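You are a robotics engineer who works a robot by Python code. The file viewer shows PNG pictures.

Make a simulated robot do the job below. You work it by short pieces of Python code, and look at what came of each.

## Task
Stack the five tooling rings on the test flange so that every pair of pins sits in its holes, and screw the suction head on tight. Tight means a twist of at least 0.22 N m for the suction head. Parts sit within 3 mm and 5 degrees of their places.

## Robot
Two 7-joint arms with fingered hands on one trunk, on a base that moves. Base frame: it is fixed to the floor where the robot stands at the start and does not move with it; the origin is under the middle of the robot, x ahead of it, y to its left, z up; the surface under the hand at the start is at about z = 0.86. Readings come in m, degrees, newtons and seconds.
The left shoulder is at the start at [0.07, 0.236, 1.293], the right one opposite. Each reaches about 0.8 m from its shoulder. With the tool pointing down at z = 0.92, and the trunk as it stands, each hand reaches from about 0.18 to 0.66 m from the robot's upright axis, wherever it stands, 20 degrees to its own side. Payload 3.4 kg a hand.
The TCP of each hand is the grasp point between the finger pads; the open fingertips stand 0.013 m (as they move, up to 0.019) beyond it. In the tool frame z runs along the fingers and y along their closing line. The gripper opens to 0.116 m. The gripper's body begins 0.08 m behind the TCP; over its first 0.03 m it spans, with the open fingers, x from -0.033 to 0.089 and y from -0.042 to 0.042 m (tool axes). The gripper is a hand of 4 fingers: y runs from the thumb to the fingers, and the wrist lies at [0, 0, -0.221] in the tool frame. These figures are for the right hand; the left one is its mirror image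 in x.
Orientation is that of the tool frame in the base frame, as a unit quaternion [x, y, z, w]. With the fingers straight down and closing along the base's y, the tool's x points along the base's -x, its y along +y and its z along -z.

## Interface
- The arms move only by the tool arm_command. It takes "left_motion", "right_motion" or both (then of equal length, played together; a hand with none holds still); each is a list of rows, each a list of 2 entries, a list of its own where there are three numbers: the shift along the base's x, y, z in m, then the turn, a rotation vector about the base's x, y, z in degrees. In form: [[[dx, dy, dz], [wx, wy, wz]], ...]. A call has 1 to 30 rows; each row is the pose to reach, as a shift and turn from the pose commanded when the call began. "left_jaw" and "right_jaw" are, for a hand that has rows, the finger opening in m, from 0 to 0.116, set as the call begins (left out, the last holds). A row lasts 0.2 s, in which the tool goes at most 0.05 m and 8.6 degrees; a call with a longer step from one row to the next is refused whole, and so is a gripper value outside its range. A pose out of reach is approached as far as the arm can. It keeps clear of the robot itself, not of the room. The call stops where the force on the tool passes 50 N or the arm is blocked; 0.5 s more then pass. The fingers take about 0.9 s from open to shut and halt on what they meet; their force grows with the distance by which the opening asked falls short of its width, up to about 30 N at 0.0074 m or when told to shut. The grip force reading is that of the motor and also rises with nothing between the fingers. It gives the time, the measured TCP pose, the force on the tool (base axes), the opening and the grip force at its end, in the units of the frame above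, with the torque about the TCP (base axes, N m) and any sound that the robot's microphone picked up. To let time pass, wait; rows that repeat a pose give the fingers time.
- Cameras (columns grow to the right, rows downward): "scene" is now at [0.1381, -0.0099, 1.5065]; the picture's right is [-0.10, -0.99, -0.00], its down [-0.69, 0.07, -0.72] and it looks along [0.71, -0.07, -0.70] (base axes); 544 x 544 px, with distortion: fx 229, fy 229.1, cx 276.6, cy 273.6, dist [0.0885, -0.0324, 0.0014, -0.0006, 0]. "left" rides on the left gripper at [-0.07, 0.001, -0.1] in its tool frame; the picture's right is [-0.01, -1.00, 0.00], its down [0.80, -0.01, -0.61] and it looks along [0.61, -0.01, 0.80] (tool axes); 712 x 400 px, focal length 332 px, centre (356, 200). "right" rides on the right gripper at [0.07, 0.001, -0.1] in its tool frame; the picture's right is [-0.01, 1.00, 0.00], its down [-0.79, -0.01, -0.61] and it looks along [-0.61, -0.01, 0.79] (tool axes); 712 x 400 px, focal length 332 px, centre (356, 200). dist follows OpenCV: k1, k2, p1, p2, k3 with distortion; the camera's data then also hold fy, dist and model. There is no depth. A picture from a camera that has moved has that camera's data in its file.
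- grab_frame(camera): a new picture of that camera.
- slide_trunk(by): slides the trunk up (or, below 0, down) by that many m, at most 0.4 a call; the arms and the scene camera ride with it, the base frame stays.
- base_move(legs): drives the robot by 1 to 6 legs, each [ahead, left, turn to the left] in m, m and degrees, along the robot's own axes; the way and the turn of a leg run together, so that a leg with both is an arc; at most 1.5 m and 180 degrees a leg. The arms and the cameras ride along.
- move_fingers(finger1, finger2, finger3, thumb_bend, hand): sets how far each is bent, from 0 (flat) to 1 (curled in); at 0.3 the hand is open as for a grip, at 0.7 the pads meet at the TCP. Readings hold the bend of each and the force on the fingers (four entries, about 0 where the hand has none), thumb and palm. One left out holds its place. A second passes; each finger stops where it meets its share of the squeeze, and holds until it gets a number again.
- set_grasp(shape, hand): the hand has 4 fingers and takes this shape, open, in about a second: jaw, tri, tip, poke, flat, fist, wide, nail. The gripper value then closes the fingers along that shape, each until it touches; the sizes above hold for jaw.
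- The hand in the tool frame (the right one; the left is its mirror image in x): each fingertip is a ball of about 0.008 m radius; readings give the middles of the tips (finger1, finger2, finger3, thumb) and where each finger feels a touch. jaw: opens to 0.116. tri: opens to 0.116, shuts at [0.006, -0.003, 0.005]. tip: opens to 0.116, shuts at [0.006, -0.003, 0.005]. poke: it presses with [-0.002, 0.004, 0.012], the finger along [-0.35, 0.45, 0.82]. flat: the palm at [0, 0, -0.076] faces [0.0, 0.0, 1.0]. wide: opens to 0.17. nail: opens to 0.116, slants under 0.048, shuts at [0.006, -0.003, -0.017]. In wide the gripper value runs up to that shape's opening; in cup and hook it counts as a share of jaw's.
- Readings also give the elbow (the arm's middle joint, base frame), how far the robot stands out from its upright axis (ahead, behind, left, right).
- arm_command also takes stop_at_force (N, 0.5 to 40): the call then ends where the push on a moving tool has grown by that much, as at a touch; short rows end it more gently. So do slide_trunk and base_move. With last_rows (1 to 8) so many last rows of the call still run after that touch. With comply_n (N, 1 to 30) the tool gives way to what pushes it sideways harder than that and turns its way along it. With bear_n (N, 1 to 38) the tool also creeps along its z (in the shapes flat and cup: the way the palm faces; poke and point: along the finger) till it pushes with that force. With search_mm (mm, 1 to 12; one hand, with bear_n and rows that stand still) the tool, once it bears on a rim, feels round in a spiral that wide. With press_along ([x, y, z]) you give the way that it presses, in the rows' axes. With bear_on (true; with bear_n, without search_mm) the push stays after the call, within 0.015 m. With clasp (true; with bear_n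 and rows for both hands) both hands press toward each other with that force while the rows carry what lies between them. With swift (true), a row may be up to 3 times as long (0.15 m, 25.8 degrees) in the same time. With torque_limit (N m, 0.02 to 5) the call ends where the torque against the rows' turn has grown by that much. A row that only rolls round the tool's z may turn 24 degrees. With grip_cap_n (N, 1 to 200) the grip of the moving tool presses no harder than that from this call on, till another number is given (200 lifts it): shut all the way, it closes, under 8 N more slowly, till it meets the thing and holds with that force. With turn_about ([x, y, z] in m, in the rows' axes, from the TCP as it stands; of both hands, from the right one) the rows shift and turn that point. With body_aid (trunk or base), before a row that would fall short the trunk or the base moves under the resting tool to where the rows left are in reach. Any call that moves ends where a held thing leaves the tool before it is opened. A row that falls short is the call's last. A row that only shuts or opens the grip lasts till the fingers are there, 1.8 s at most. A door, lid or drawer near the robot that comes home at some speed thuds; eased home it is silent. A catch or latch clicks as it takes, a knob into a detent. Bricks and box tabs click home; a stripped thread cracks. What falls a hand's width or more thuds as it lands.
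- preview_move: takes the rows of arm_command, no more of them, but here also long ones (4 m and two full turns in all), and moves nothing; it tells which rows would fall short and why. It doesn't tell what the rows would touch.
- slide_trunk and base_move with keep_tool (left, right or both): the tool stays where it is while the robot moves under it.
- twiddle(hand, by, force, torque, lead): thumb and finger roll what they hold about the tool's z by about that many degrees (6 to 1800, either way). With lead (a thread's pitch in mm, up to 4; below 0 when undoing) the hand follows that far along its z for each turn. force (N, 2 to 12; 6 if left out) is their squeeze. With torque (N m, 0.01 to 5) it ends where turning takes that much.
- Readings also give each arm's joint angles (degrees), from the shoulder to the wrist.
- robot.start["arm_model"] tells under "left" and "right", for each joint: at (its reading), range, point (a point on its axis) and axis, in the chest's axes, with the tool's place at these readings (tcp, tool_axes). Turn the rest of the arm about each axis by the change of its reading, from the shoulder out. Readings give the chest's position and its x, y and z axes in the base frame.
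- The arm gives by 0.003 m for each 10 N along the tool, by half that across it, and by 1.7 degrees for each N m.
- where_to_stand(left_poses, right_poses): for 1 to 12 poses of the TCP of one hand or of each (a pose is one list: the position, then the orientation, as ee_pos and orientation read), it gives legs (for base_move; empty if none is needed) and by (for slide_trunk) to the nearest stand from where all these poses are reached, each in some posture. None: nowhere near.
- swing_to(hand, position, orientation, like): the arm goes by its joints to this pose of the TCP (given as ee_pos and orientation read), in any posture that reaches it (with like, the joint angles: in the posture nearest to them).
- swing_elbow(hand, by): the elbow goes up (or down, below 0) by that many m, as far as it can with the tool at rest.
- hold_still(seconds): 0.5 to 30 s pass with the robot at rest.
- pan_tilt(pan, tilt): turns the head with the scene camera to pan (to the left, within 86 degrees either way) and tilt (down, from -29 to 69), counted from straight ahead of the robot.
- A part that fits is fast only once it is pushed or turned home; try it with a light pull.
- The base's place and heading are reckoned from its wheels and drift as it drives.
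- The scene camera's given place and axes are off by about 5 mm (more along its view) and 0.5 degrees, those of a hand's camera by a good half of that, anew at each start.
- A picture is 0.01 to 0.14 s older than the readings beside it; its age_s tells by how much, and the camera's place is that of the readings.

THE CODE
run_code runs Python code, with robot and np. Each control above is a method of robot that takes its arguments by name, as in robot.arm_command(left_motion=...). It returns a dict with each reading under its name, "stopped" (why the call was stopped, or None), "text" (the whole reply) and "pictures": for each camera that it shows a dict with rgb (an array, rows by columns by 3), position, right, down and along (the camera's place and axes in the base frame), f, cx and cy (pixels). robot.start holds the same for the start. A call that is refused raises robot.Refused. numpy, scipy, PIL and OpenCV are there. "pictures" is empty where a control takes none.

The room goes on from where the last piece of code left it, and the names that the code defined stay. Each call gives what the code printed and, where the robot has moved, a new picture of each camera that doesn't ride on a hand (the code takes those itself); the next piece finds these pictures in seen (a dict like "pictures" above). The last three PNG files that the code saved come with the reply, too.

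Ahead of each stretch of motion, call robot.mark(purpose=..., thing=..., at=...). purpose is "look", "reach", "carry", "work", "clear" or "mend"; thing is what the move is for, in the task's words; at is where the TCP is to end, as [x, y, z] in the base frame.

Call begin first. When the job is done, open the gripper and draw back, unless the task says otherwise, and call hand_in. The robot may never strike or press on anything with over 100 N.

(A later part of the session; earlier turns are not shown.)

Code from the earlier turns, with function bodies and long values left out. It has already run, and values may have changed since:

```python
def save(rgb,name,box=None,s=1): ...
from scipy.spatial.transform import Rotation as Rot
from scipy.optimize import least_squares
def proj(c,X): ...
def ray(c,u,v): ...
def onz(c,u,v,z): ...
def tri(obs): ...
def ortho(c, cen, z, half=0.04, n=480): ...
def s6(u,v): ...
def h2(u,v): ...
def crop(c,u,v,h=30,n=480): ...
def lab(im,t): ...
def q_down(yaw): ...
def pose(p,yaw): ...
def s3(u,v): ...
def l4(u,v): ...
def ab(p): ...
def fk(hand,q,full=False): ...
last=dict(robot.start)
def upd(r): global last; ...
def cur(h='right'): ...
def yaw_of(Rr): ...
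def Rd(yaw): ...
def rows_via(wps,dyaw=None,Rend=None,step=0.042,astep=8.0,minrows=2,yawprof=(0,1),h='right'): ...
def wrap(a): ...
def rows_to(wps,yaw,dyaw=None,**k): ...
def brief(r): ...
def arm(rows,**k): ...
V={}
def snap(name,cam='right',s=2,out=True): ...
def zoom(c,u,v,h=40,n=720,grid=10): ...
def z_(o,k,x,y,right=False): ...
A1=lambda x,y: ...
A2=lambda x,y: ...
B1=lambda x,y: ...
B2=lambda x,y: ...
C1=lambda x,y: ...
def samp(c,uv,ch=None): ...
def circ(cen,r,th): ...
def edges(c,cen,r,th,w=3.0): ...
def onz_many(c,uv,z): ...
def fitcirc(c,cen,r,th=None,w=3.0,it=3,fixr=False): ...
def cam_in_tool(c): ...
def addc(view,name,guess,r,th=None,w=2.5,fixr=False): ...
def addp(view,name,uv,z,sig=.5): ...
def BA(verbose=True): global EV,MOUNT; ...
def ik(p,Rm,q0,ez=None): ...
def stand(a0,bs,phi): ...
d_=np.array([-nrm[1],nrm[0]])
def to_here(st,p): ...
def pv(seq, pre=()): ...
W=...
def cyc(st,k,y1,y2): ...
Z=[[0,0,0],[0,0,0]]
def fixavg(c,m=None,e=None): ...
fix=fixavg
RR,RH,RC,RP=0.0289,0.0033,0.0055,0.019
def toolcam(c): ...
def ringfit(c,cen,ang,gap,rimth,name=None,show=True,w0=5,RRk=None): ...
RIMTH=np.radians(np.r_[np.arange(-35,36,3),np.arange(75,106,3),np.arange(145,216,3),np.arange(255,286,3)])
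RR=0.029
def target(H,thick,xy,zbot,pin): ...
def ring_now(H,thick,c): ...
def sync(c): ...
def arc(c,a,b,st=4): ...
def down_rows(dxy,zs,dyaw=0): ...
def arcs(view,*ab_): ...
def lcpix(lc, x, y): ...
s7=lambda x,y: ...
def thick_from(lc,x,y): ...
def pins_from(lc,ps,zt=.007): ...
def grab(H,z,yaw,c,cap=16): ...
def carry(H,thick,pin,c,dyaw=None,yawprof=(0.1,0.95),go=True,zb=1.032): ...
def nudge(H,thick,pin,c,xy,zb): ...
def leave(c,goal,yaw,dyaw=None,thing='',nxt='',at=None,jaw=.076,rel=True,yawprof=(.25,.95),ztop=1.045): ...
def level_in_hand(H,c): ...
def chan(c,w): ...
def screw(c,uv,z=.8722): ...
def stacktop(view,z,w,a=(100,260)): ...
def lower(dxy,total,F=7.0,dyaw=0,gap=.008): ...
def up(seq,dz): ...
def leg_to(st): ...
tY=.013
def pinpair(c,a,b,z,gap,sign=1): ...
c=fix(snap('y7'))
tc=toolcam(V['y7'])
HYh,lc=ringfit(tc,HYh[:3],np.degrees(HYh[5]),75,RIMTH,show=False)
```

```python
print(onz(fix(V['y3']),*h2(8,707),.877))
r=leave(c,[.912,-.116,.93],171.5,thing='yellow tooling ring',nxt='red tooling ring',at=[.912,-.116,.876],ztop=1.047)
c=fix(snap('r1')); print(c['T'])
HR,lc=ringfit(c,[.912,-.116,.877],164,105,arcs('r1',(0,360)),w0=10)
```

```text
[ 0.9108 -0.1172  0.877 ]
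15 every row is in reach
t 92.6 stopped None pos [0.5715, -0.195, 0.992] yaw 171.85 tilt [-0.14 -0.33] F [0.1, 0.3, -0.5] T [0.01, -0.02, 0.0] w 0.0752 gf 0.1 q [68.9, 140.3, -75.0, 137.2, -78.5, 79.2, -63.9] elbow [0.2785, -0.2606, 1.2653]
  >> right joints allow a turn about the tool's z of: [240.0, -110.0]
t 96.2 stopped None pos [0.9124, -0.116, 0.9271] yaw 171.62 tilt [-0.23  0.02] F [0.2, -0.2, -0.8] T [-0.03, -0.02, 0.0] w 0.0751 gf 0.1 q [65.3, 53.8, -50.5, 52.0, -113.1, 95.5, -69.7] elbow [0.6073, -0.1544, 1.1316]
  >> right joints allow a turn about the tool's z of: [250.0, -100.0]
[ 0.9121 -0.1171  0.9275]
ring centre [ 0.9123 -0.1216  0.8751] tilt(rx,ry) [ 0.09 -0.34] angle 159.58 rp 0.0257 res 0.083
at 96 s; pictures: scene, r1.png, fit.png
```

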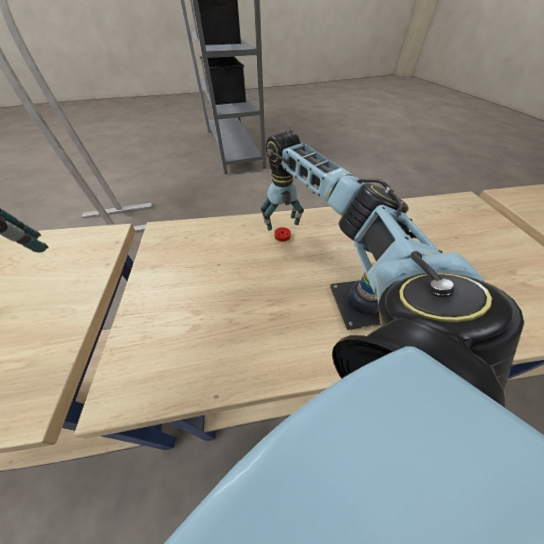

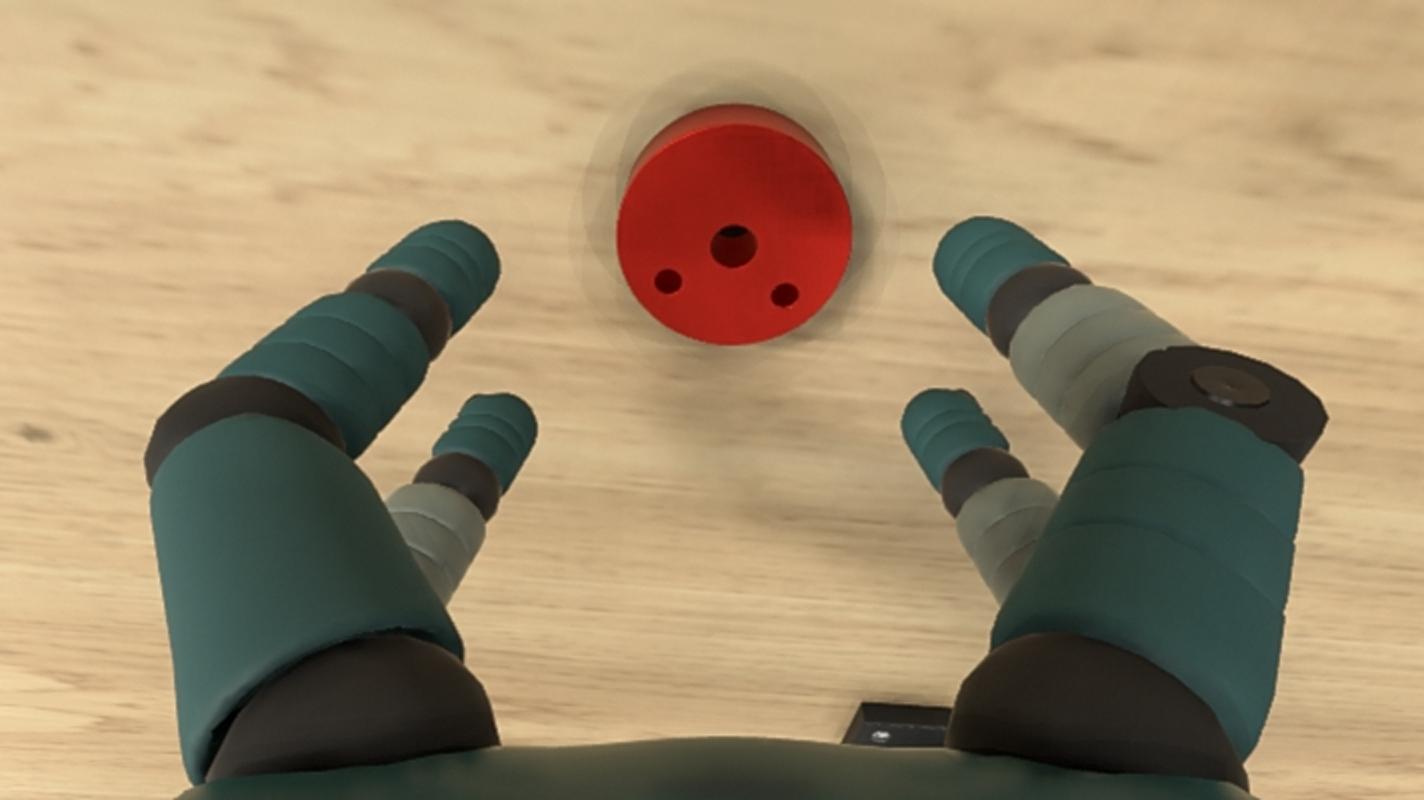

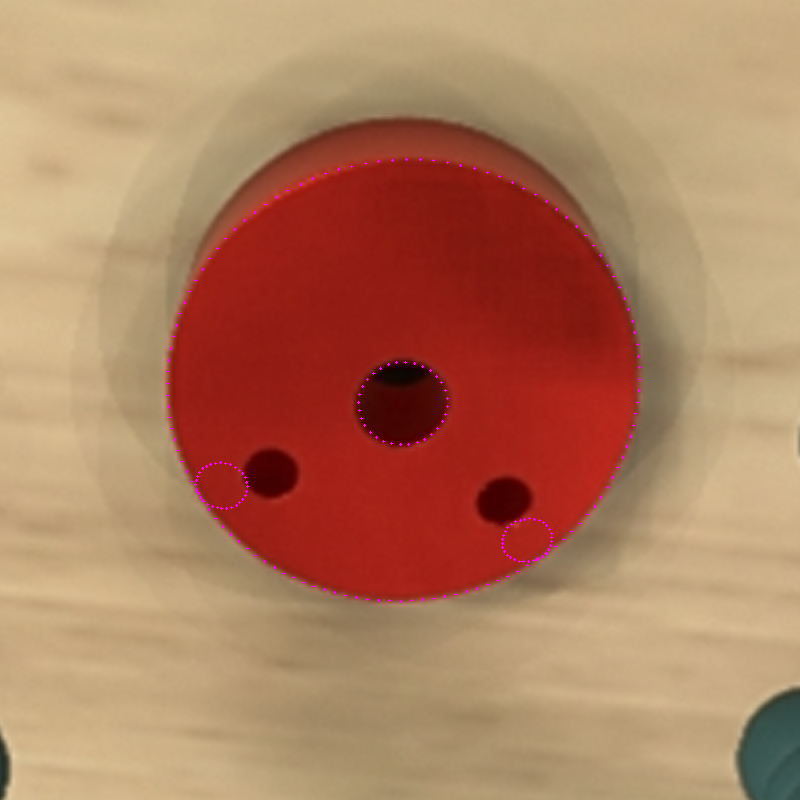

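```python
r=upd(robot.swing_elbow(hand='right',by=0.06)); brief(r)
c=fix(snap('r2',out=False)); print(c['T'])
HR,lc=ringfit(c,HR[:3],164,105,arcs('r2',(0,360)),w0=4)
```

```text
t 97.9 stopped None pos [0.9128, -0.1154, 0.9267] yaw 171.62 tilt [-0.12 -0.11] F [0.1, -0.3, 0.4] T [-0.02, -0.03, 0.02] w 0.0751 gf 0.1 q [89.5, 57.7, -98.8, 52.1, -84.7, 82.5, -67.7] elbow [0.6116, -0.1609, 1.1875]
[ 0.9123 -0.1167  0.927 ]
ring centre [ 0.9124 -0.1214  0.8748] tilt(rx,ry) [ 0.13 -0.41] angle 163.29 rp 0.0192 res 0.059
at 98 s; pictures: scene, fit.png
```

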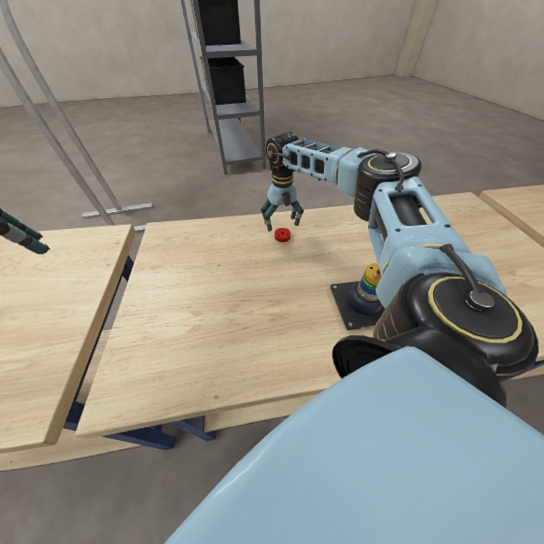

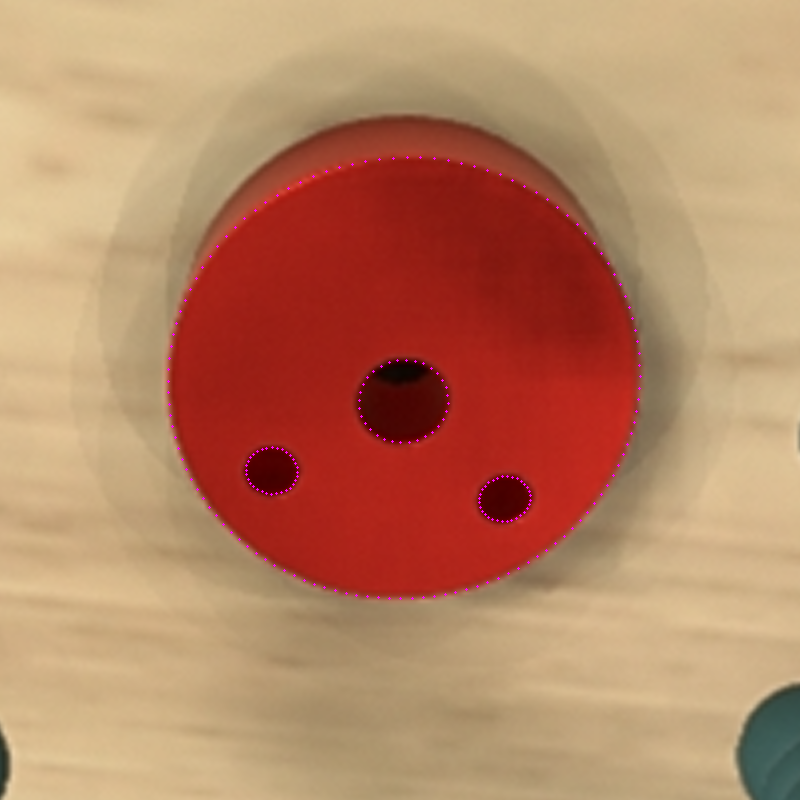

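```python
print('thick',thick_from(lc,404,115))
r=grab(HR,.8755,171.5,c); c=fix(snap('r3',out=False))
tc=toolcam(V['r3']); HRh,lc=ringfit(tc,[0,0,.0005],163.3-171.5,105,RIMTH,w0=5)
```

```text
thick 0.017400000000000033
every row is in reach
t 99.2 stopped None pos [0.9137, -0.1196, 0.8772] yaw 171.74 tilt [-0.23  0.02] F [-0.4, 0.3, 0.0] T [-0.02, 0.01, -0.02] w 0.0751 gf 0.0 q [83.6, 55.0, -100.6, 47.2, -81.9, 75.8, -70.3] elbow [0.6116, -0.1492, 1.169]
  >> right joints allow a turn about the tool's z of: [240.0, -100.0]
t 101.7 stopped None pos [0.9137, -0.1199, 0.877] yaw 171.62 tilt [-0.12 -0.11] F [0.0, -0.9, -0.1] T [-0.02, -0.02, 0.02] w 0.0414 gf 15.6 q [83.6, 55.0, -100.6, 47.3, -82.0, 75.8, -70.2] elbow [0.6116, -0.1492, 1.169]
  >> right joints allow a turn about the tool's z of: [240.0, -100.0]
[15.5, 14.3, 14.9, 0.1, 14.5, 0.0] [[0.0182, 0.0286, 0.0039], [-0.0183, 0.0291, 0.004], [-0.0194, -0.0285, 0.0045], [0.0184, -0.0268, 0.0036]] [[0.016, 0.0238, 0.0046], [-0.0149, 0.0247, 0.0048], [-0.0161, -0.0252, 0.0038], [0.0161, -0.0247, 0.0041]]
ring centre [ 0.0003  0.0005 -0.0002] tilt(rx,ry) [-0.78  0.38] angle -7.10 rp 0.0191 res 0.067
at 102 s; pictures: scene, fit.png
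```

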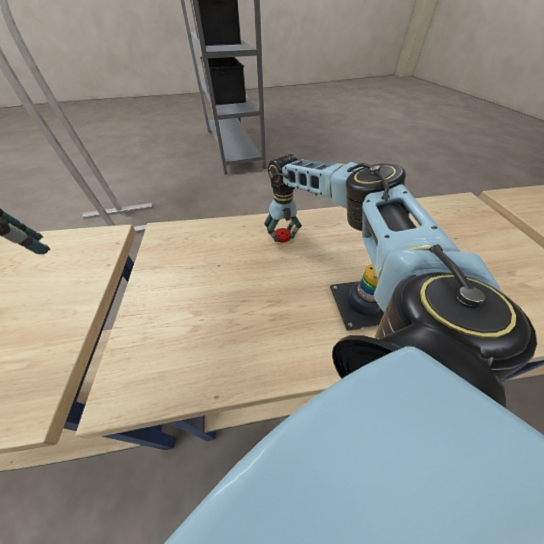

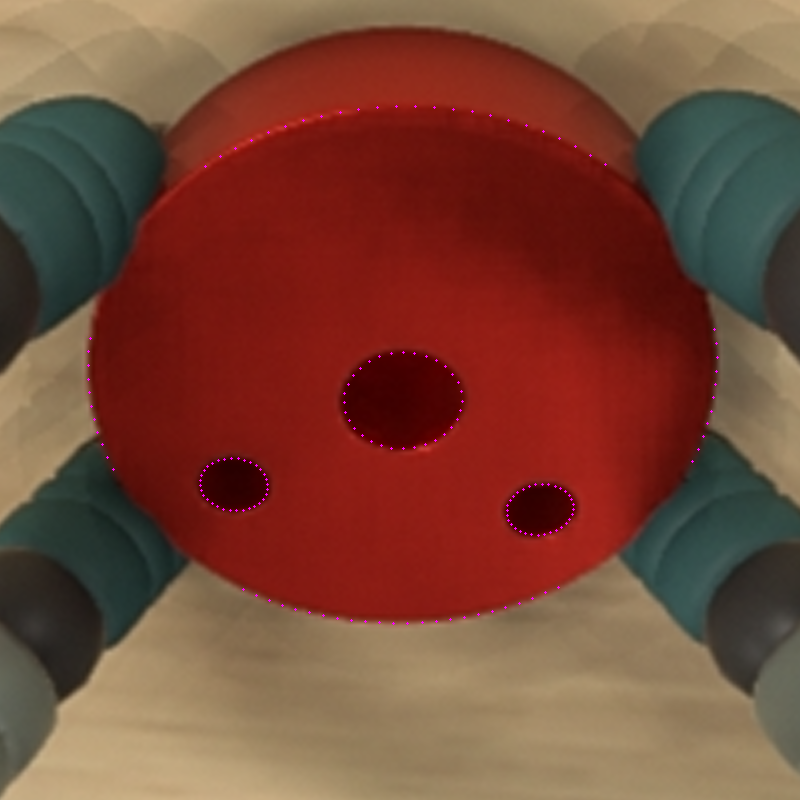

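```python
POST=np.array([0.5684,-0.1965]); tR=.017
HRh=level_in_hand(HRh,c)
robot.mark(purpose='carry',thing='red tooling ring',at=[0.5685,-0.1965,1.009])
r=carry(HRh,tR,164.4,c,zb=1.034)
c=fix(snap('r4')); tc=toolcam(V['r4']); HRh,lc=ringfit(tc,HRh[:3],np.degrees(HRh[5]),105,RIMTH,show=False); print(ring_now(HRh,tR,c))
ce=stacktop('r4',.992,[1,.5,-1.5],(125,235))
th=np.r_[arc('r4',90,135,2),arc('r4',225,270,2)]; ch_=fitcirc(c,[.57,-.197,.912],.0408,th=th,w=4); print('housing',ch_[:3],ch_[0][:2]-.00165*np.array([.99,-.15]))
save(zoom(c,360,75,55,880),'a.png')
```

```text
15 -0.0749451969851691 [ 0.5688 -0.1961  1.0512] every row is in reach
t 106.2 stopped None pos [0.5693, -0.1958, 1.0522] yaw 171.74 tilt [0.25 0.21] F [-0.3, -0.2, -0.9] T [-0.02, 0.0, 0.0] w 0.0414 gf 16.0 q [91.7, 136.3, -73.4, 135.6, -78.0, 102.9, -61.3] elbow [0.2795, -0.2702, 1.1989]
  >> right joints allow a turn about the tool's z of: [240.0, -110.0]
ring centre [ 0.0002  0.0005 -0.0001] tilt(rx,ry) [-0.88  0.33] angle -6.43 rp 0.0192 res 0.058
(array([ 0.5681, -0.197 ,  1.0352]), np.float64(165.13720744002126), array([-0.7472, -0.9366]))
stack top [ 0.569  -0.1958  0.992 ] 0.02967 0.078
housing (array([ 0.5724, -0.1967,  0.912 ]), np.float64(0.04063128047203351), np.float64(0.27438765877170823)) [ 0.5708 -0.1964]
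zoom origin 305 20 scale 8.0
at 106 s; pictures: scene, r4.png, a.png
```

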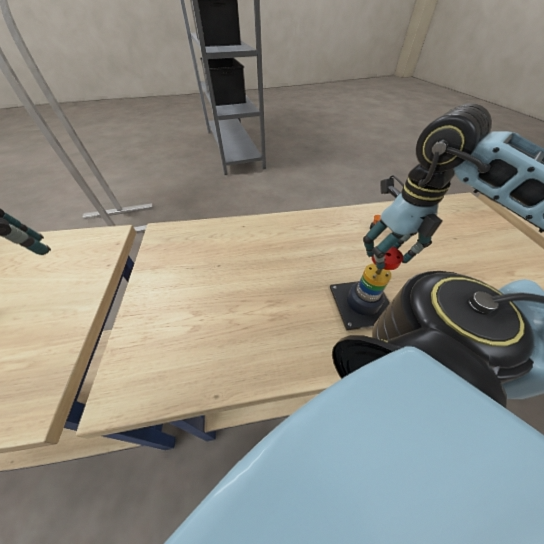

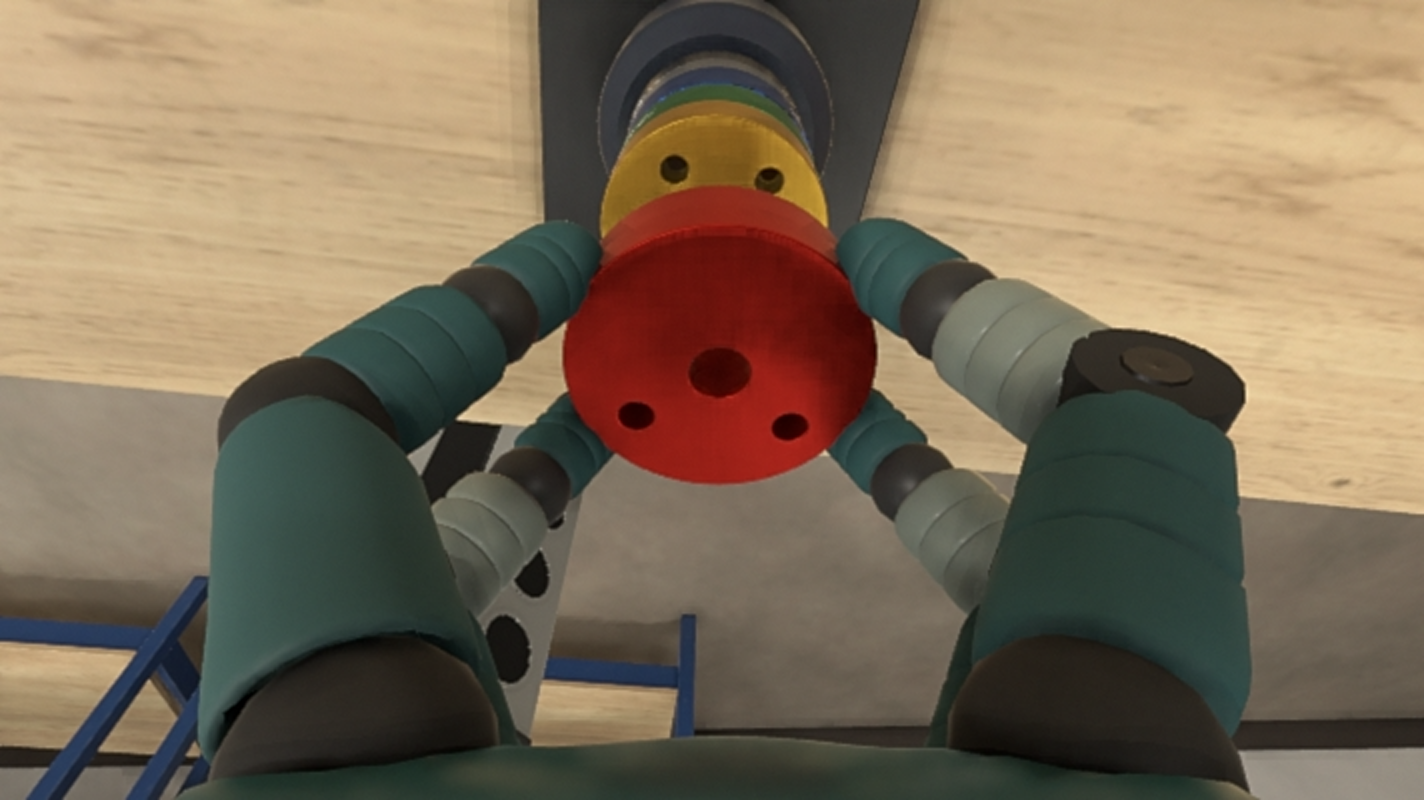

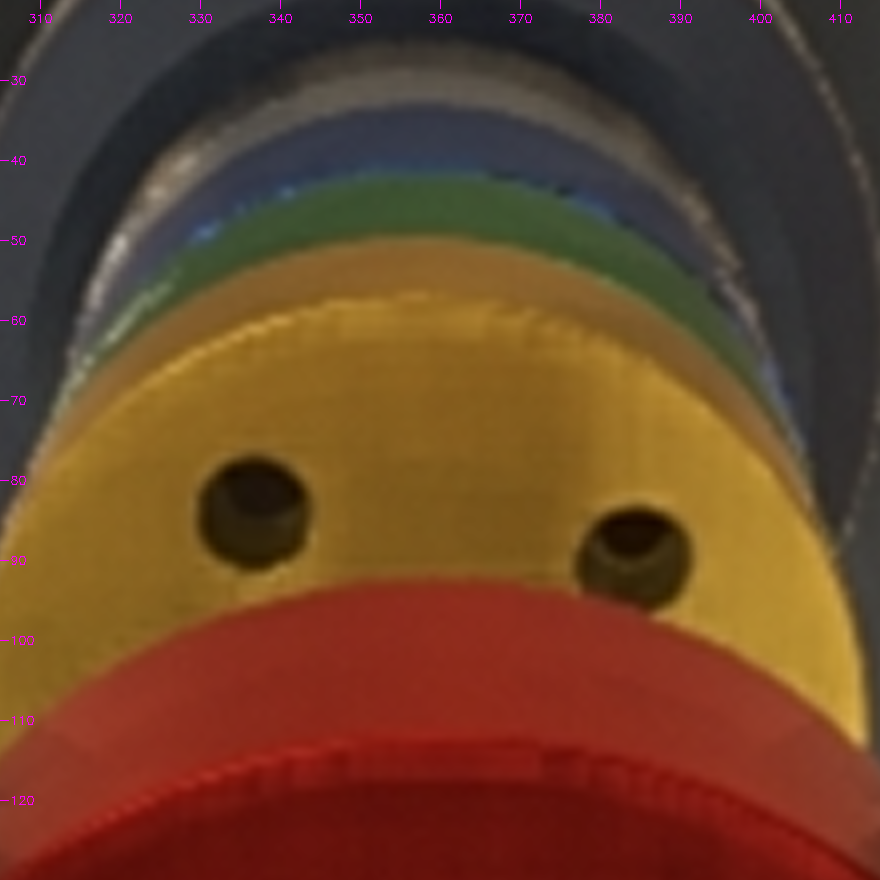

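```python
for z in [.991,.992,.993]: pinpair(c,(336.8,84.2),(384.2,90.1),z,75,-1)
for v_,z in [(28,.9305),(33,.9406),(41,.9598),(49.3,.9775),(56.8,.992)]:
    p=onz(c,357,v_,z); print(v_,p+RR*np.array([np.cos(np.radians(171.7)),np.sin(np.radians(171.7)),0]))
print(c['T'],V['r4']['tcp'],np.degrees(c['Rt'][:2,2]),np.degrees(Rot.from_quat(V['r4']['q']).apply([0,0,1])[:2]))
```

```text
len 0.023375379208727814 0.023132934302331383 mid 344.14996814145843 centre [ 0.5693 -0.1963]
len 0.023231526858812676 0.023132934302331383 mid 344.14996814145826 centre [ 0.5697 -0.1964]
len 0.023087674508897534 0.023132934302331383 mid 344.1499681414584 centre [ 0.57   -0.1964]
28 [ 0.5706 -0.1968  0.9305]
33 [ 0.5698 -0.1967  0.9406]
41 [ 0.5695 -0.1966  0.9598]
49.3 [ 0.5694 -0.1966  0.9775]
56.8 [ 0.5695 -0.1967  0.992 ]
[ 0.5681 -0.1968  1.0523] [ 0.5693 -0.1958  1.0522] [0.2884 0.113 ] [0.2452 0.2122]
at 106 s; pictures: none, as the robot has not moved
```

```python
HRh[3:5]=np.radians([-.6,.2])
r=nudge(HRh,tR,164.25,c,[.5699,-.1965],1.029)
c=fix(snap('r5',out=False)); tc=toolcam(V['r5']); HRh,lc=ringfit(tc,HRh[:3],np.degrees(HRh[5]),105,RIMTH,show=False); print(ring_now(HRh,tR,c))
hs=[]
for s_,a in [(1,(70,290)),(-1,(120,240))]:
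    a_=np.radians(344.2+s_*37.5); g=np.r_[np.array([.5695,-.1965])+RP*np.array([np.cos(a_),np.sin(a_)]),.992]
    ce,rr,res,e=fitcirc(c,g,RH,th=arc('r5',*a,8),w=4,fixr=True); print(ce,rr,res); hs.append(proj(c,ce))
pinpair(c,hs[0],hs[1],.992,75,-1)
save(zoom(c,360,75,55,880),'a.png')
```

```text
t 107.1 stopped None pos [0.5693, -0.1945, 1.0471] yaw 170.36 tilt [-0.28 -0.55] F [0.0, 0.9, -0.7] T [0.01, -0.01, 0.0] w 0.0414 gf 16.1 q [90.8, 135.5, -74.2, 135.8, -79.1, 102.0, -59.3] elbow [0.2831, -0.2716, 1.2041]
  >> right joints allow a turn about the tool's z of: [240.0, -110.0]
ring centre [ 0.0002  0.0005 -0.0001] tilt(rx,ry) [-0.9   0.32] angle -6.43 rp 0.0191 res 0.061
(array([ 0.5694, -0.1959,  1.0302]), np.float64(163.90091679403247), array([-0.0533, -0.2969]))
[ 0.5861 -0.1887  0.992 ] 0.0033 0.09422520314195017
[ 0.5796 -0.2114  0.992 ] 0.0033 0.056502947438777984
len 0.023547275001211735 0.023132934302331383 mid 344.12688371934274 centre [ 0.5683 -0.1959]
zoom origin 305 20 scale 8.0
at 107 s; pictures: scene, a.png
```

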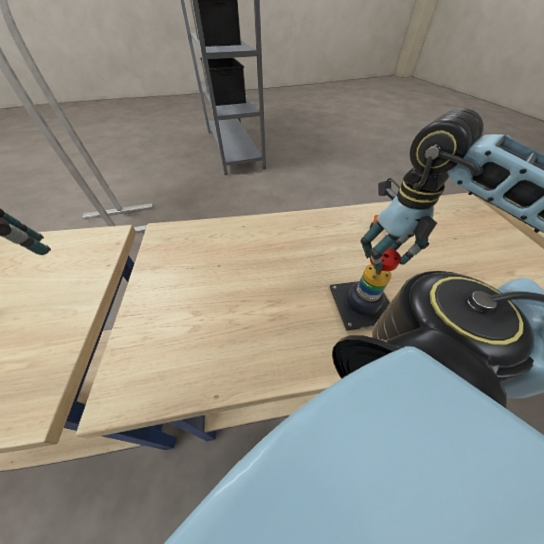

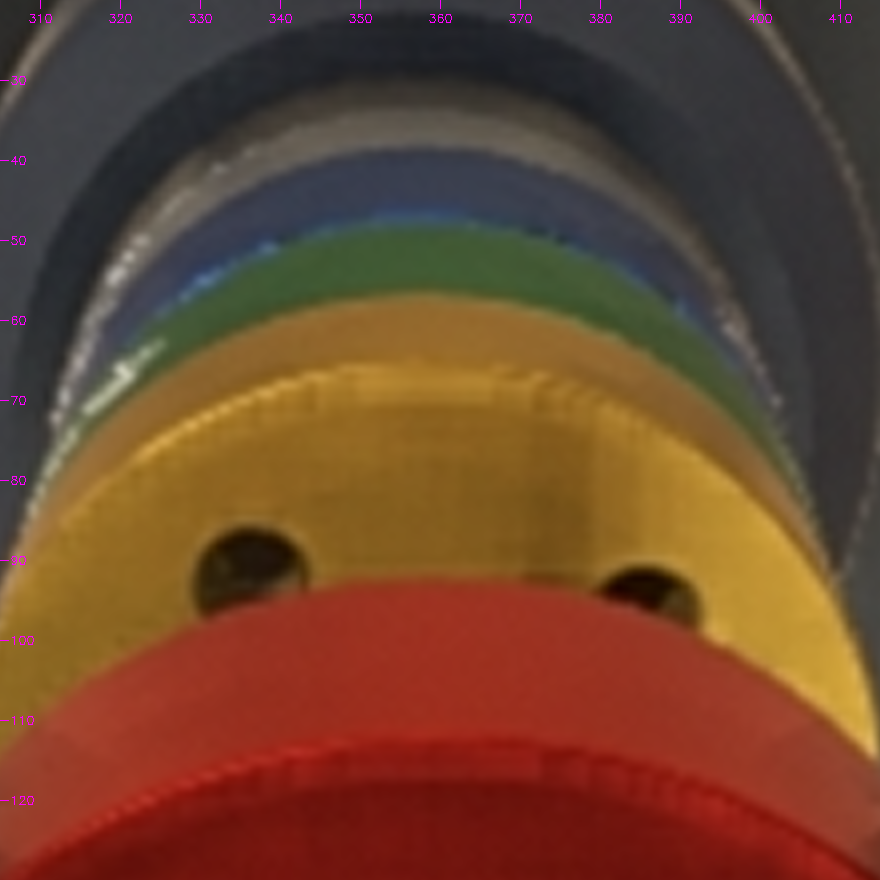

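```python
r=lower((-.0005,0),1.0302-.992,gap=.006,dyaw=.2)
c=fix(snap('r6')); tc=toolcam(V['r6']); HRh,lc=ringfit(tc,HRh[:3],np.degrees(HRh[5]),105,RIMTH); print(ring_now(HRh,tR,c))
```

```text
t 110.6 stopped stopped in row 13 (right hand): the force on the tool changed by as much as was asked; the commanded pose now lies on the row's line, as far along as the tool got pos [0.5696, -0.1945, 1.0093] yaw 170.94 tilt [-0.39 -0.54] F [-2.9, -1.3, -0.7] T [0.04, 0.01, -0.03] w 0.0414 gf 16.0 q [88.9, 137.2, -81.4, 137.4, -84.1, 95.1, -60.6] elbow [0.2742, -0.2695, 1.2051]
  >> right joints allow a turn about the tool's z of: [230.0, -110.0]
  >> stopped in row 13 (right hand): the force on the tool changed by as much as was asked; the commanded pose now lies on the row's line, as far along as the tool got
[16.6, 16.6, 16.5, 0.0, 15.2, 0.1]
ring centre [0.0002 0.0008 0.0002] tilt(rx,ry) [-1.76  0.86] angle -6.93 rp 0.0191 res 0.083
(array([ 0.5686, -0.1964,  0.9928]), np.float64(163.92371607123212), array([-0.7444, -1.1442]))
at 111 s; pictures: scene, r6.png, fit.png
```

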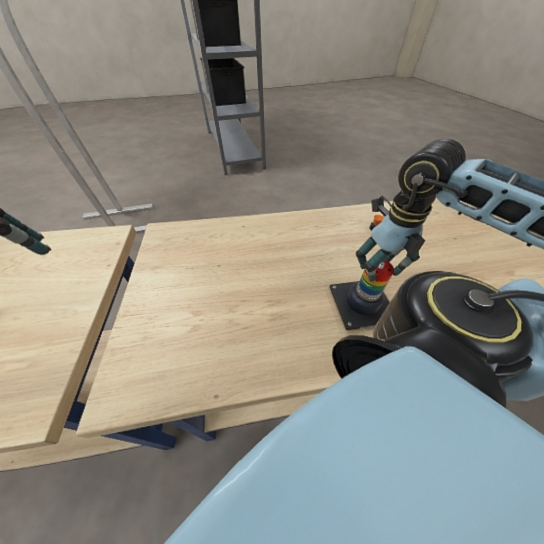

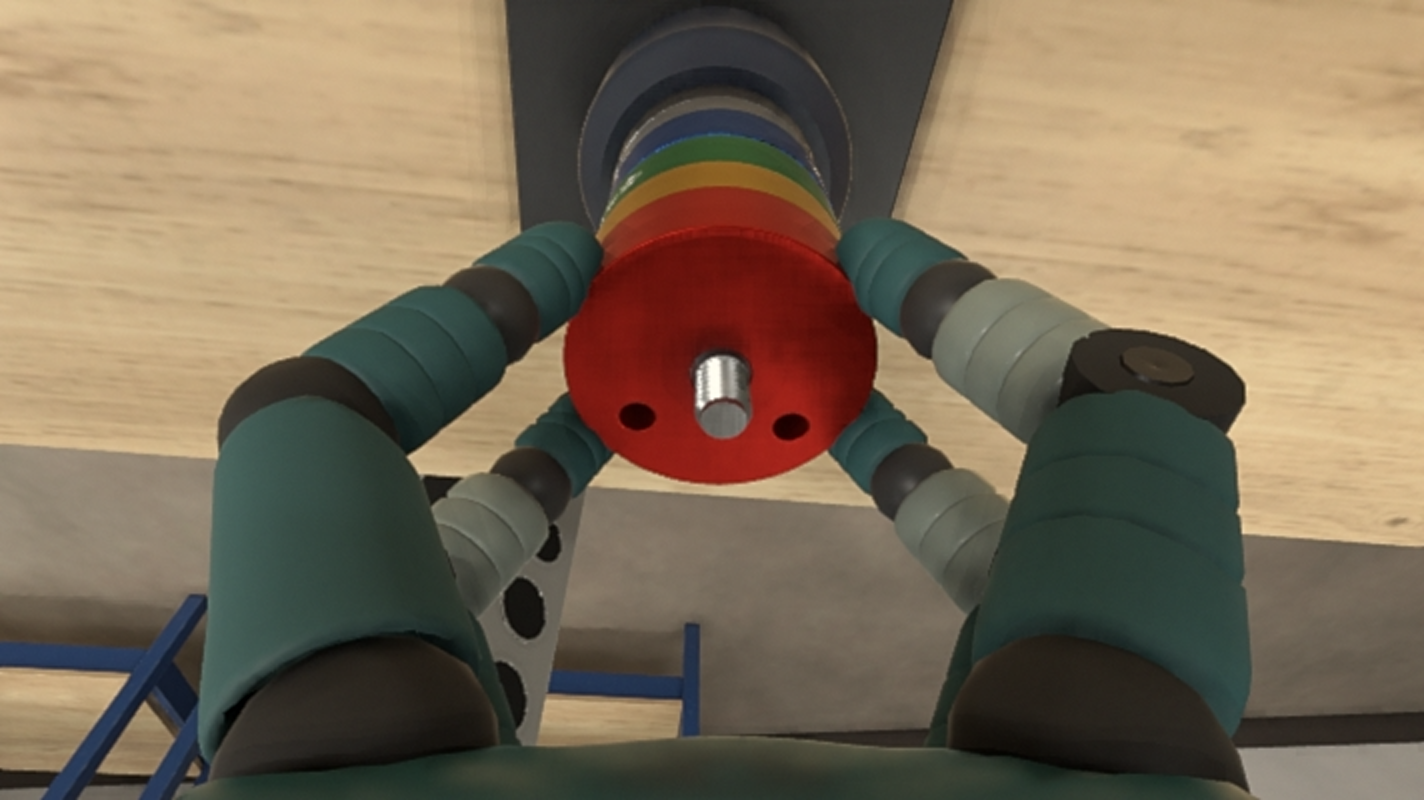

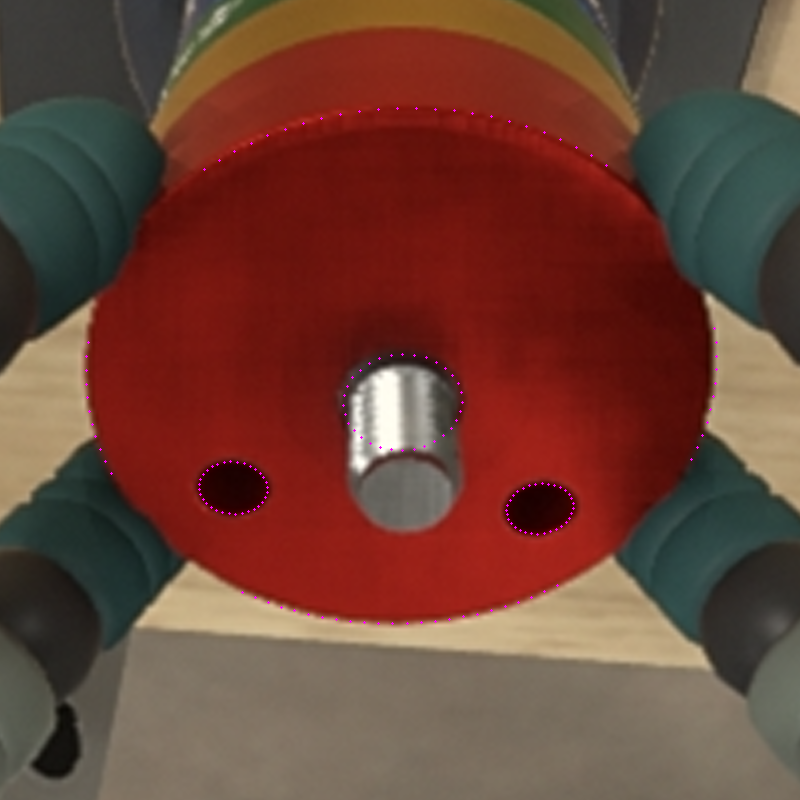

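```python
ims=[zoom(V['v7'],40,375,32,480),zoom(V['g3'],28,175,34,480),zoom(V['v2'],42,375,36,480),zoom(V['b1'],222,190,50,480),zoom(V['v0'],283,259,20,480,5),zoom(V['sA'],328,234,14,480,5)]
save(np.vstack([np.hstack(ims[:3]),np.hstack(ims[3:])]),'a.png')
save(np.hstack([zoom(V['g4'],362,272,36,720),zoom(V['y7'],360,235,36,720)]),'b.png')
```

```text
zoom origin 8 343 scale 7.5
zoom origin -6 141 scale 7.0588235294117645
zoom origin 6 339 scale 6.666666666666667
zoom origin 172 140 scale 4.8
zoom origin 263 239 scale 12.0
zoom origin 314 220 scale 17.142857142857142
zoom origin 326 236 scale 10.0
zoom origin 324 199 scale 10.0
at 111 s; pictures: a.png, b.png
```

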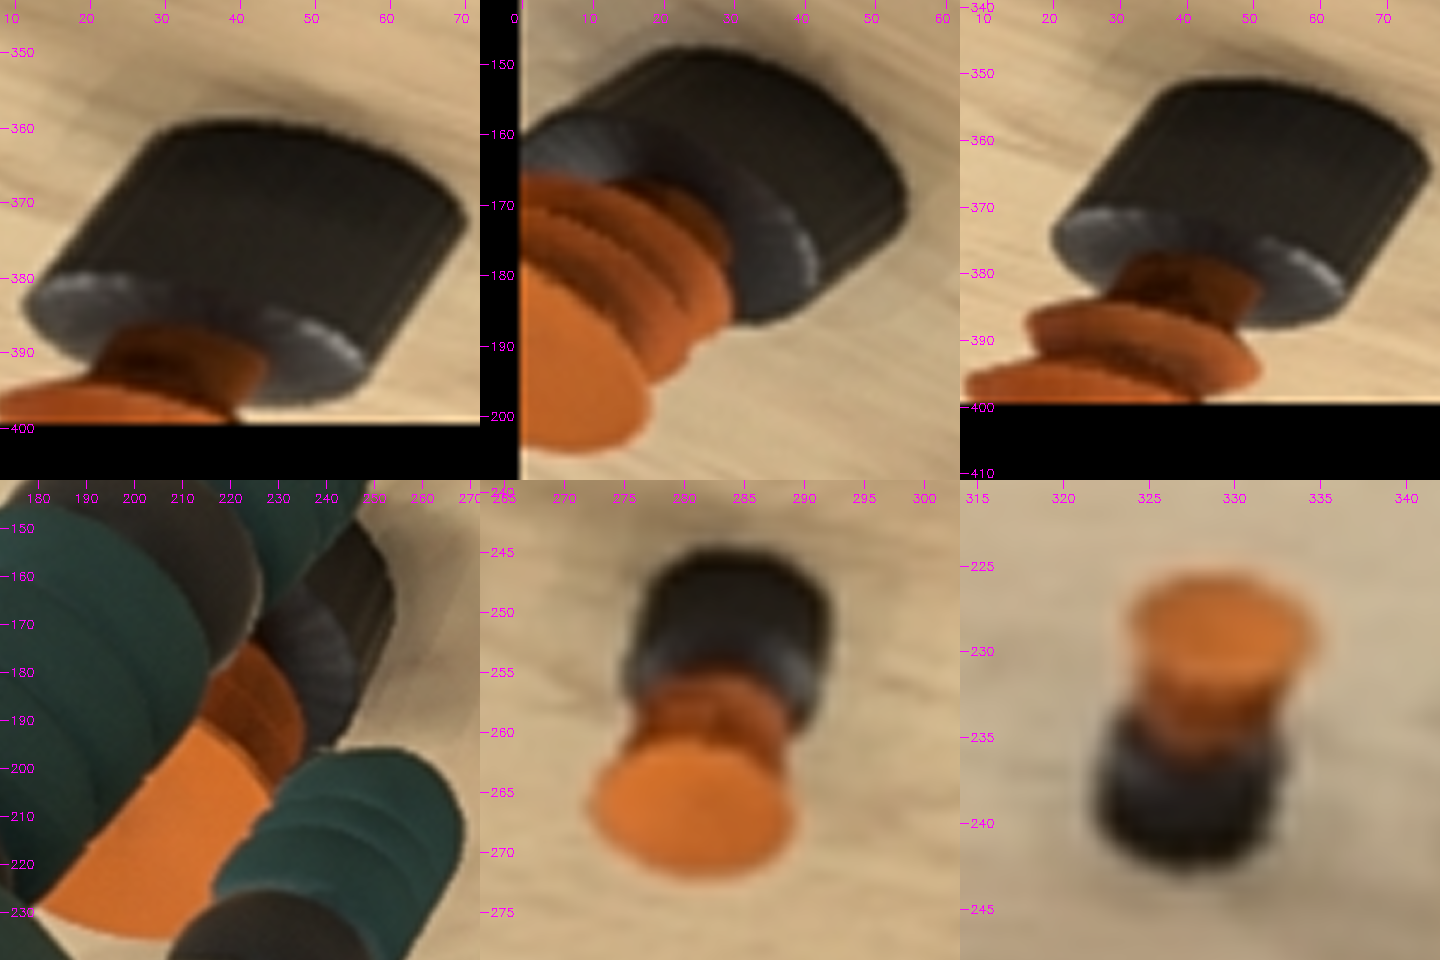

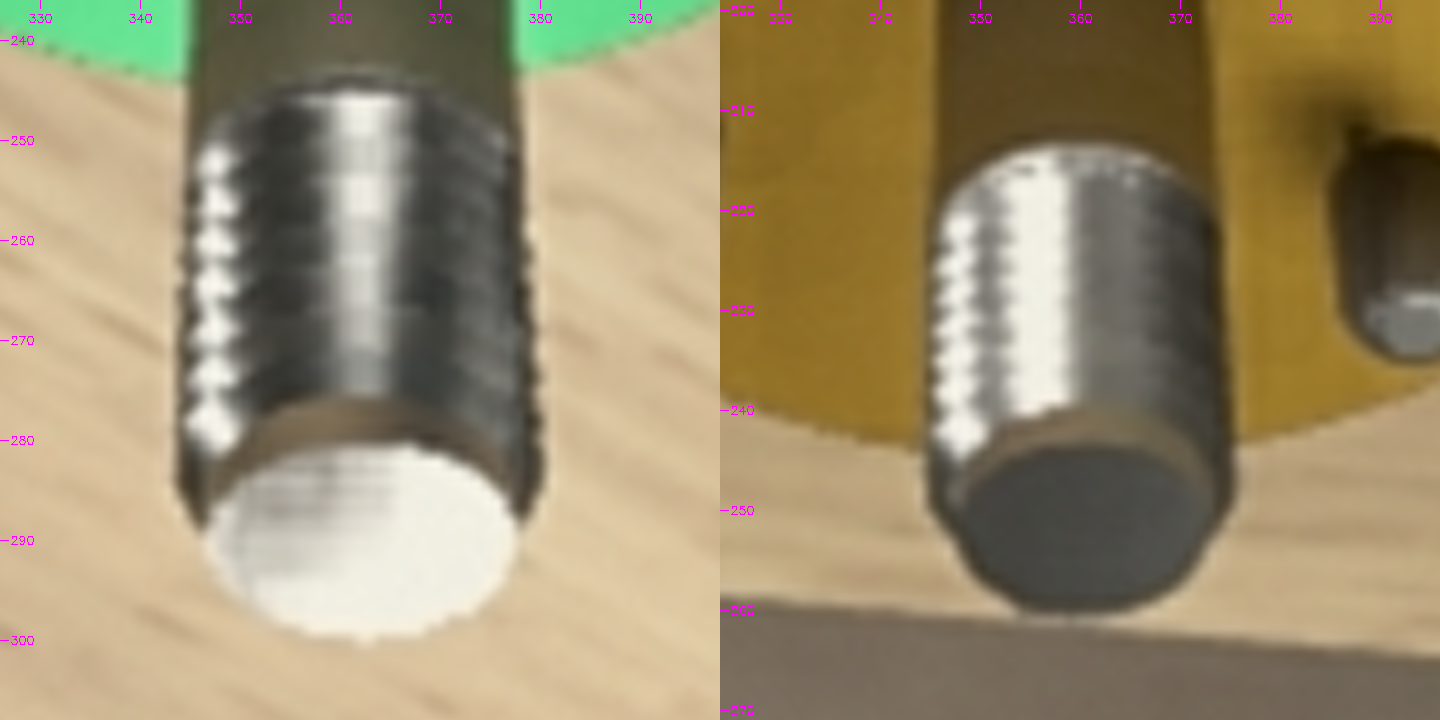

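```python
c7=fix(V['v7']); c2=fix(V['v2'])
def P7(x,y): return (8+x/7.5,343+y/7.5)
def P2(x,y): return (6+(x-960)/6.6667,339+y/6.6667)
bot=[(c7,P7(*p)) for p in [(170,127),(240,120),(330,135),(400,162),(450,195),(467,222)]]+[(c2,P2(*p)) for p in [(1180,85),(1240,78),(1310,90),(1380,118),(1420,148),(1431,170)]]
top=[(c7,P7(*p)) for p in [(24,305),(60,278),(120,275),(300,322),(355,355),(360,385),(300,406),(60,350)]]+[(c2,P2(*p)) for p in [(1052,236),(1085,212),(1140,209),(1290,248),(1340,285),(1320,320),(1270,327),(1085,275)]]
def f(x):
    return [ (np.linalg.norm(onz(c,*p,.8595)[:2]-x[:2])-x[2])*np.linalg.norm(1) for c,p in bot]+[np.linalg.norm(onz(c,*p,x[3])[:2]-x[:2])-x[2] for c,p in top]
s=least_squares(f,[.785,-.43,.017,.88],x_scale=1e-3); print(s.x,np.abs(s.fun).mean())
c0=fix(V['v0'])
for z in [.905,.91,.915,.92]:
    a=onz(c0,263+(590-480)/12,239+(808-480)/12,z); b=onz(c0,263+(794-480)/12,239+(815-480)/12,z); print(z,(a+b)/2,np.linalg.norm(a-b))
a=onz(c0,263+(638-480)/12,239+(600-480)/12,.8595); b=onz(c0,263+(831-480)/12,239+(610-480)/12,.8595); print((a+b)/2,np.linalg.norm(a-b))
# post top from the last picture
c=fix(V['r6'])
for z in [1.022,1.0235,1.025]: print(z,fitcirc(c,onz(c,*h2(723,419),z),.0043,w=3)[:3])
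c=fix(V['g4']); pp=lambda v_: min(np.arange(.99,1.04,.0001),key=lambda z:abs(np.linalg.norm(onz(c,362,v_,z)[:2]-[.5685,-.1968])-.005) if (onz(c,362,v_,z)[:2]-[.5685,-.1968])@[.9,.44]<0 else 1)
print([round(pp(v_),4) for v_ in (244,275.5,280.5)])
c=fix(V['r6'])
here=np.array(last['robot x, y, heading']); W['head']=(s.x[0]+.001,s.x[1]-.004)
for db in [-.22,-.26,-.3]:
    st=np.r_[here[:2]+db*d_,here[2]]
    for yy in [150,240]:
        print(db,yy,pv([(st,(*W['head'],1.05),yy),(st,(*W['head'],.873),yy),(st,(*W['head'],1.0),yy),(st,(*W['fl'],1.05),yy),(st,(*W['fl'],1.02),yy),(st,(*W['fl'],1.02),100),(st,(*W['fl'],1.02),-20)],[(0,0,.05)])[:150])
```

```text
[ 0.7876 -0.431   0.017   0.8852] 0.0033789094930007407
0.905 [ 0.8117 -0.4372  0.905 ] 0.03516077735372245
0.91 [ 0.8059 -0.4355  0.91  ] 0.0347802750900175
0.915 [ 0.8002 -0.4337  0.915 ] 0.03439977282631255
0.92 [ 0.7945 -0.432   0.92  ] 0.03401927056260766
[ 0.8079 -0.4372  0.8595] 0.03484551292939339
1.022 (array([ 0.5677, -0.1964,  1.022 ]), np.float64(0.004400165073886311), np.float64(0.19060186270218343))
1.0235 (array([ 0.569 , -0.1966,  1.0235]), np.float64(0.0043248929242240075), np.float64(0.18787572209881792))
1.025 (array([ 0.5702, -0.1968,  1.025 ]), np.float64(0.0042496051634518675), np.float64(0.18510373379034992))
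[np.float64(1.0104), np.float64(1.0215), np.float64(1.0231)]
-0.22 150 every row is in reach
-0.22 240 every row is in reach
-0.26 150 every row is in reach
-0.26 240 every row is in reach
-0.3 150 every row is in reach
-0.3 240 every row is in reach
at 111 s; pictures: scene
```

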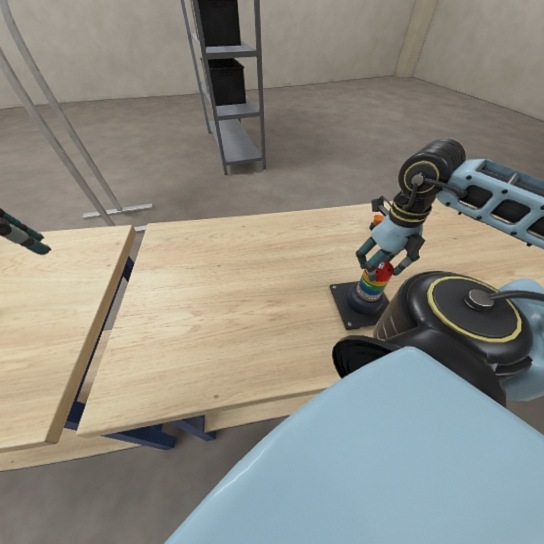

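```python
c=fix(V['r6']); p0=c['T']
robot.mark(purpose='clear',thing='red tooling ring',at=[float(p0[0]),float(p0[1]),1.06])
r=arm([Z,Z,[[0,0,.012],[0,0,0]],[[0,0,.036],[0,0,0]],[[0,0,.05],[0,0,0]]],right_jaw=.07)
c=fix(snap('r7'))
here=np.array(last['robot x, y, heading']); stC=np.r_[here[:2]-.27*d_,here[2]]; lg=leg_to(stC); print(lg)
robot.mark(purpose='reach',thing='suction head',at=[.789,-.435,.877])
r=upd(robot.base_move(legs=[lg])); brief(r); print(r['robot x, y, heading'])
sC=snap('sC','scene',out=False); save(sC['rgb'],'b.png',(220,200,400,350),6)
c=snap('h0',out=False)
```

```text
t 113.0 stopped None pos [0.5701, -0.1945, 1.0588] yaw 170.82 tilt [-0.39 -0.54] F [1.3, -0.7, 0.1] T [0.01, -0.01, 0.04] w 0.069 gf 0.0 q [88.9, 135.1, -70.7, 135.1, -76.6, 102.8, -59.5] elbow [0.2828, -0.2748, 1.2093]
  >> right joints allow a turn about the tool's z of: [240.0, -110.0]
[-0.1596603636714937, -0.21773508737060818, 0.0]
t 115.3 stopped None pos [0.4905, -0.4534, 1.0582] yaw 170.71 tilt [-0.27 -0.44] F [0.8, 0.2, 1.0] T [0.01, 0.01, 0.0] w 0.069 gf 0.1 q [88.9, 135.1, -70.7, 135.0, -76.6, 102.8, -59.5] elbow [0.2053, -0.527, 1.2108]
[0.1511, -0.0698, 19.4]
at 115 s; pictures: scene, r7.png, b.png
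```

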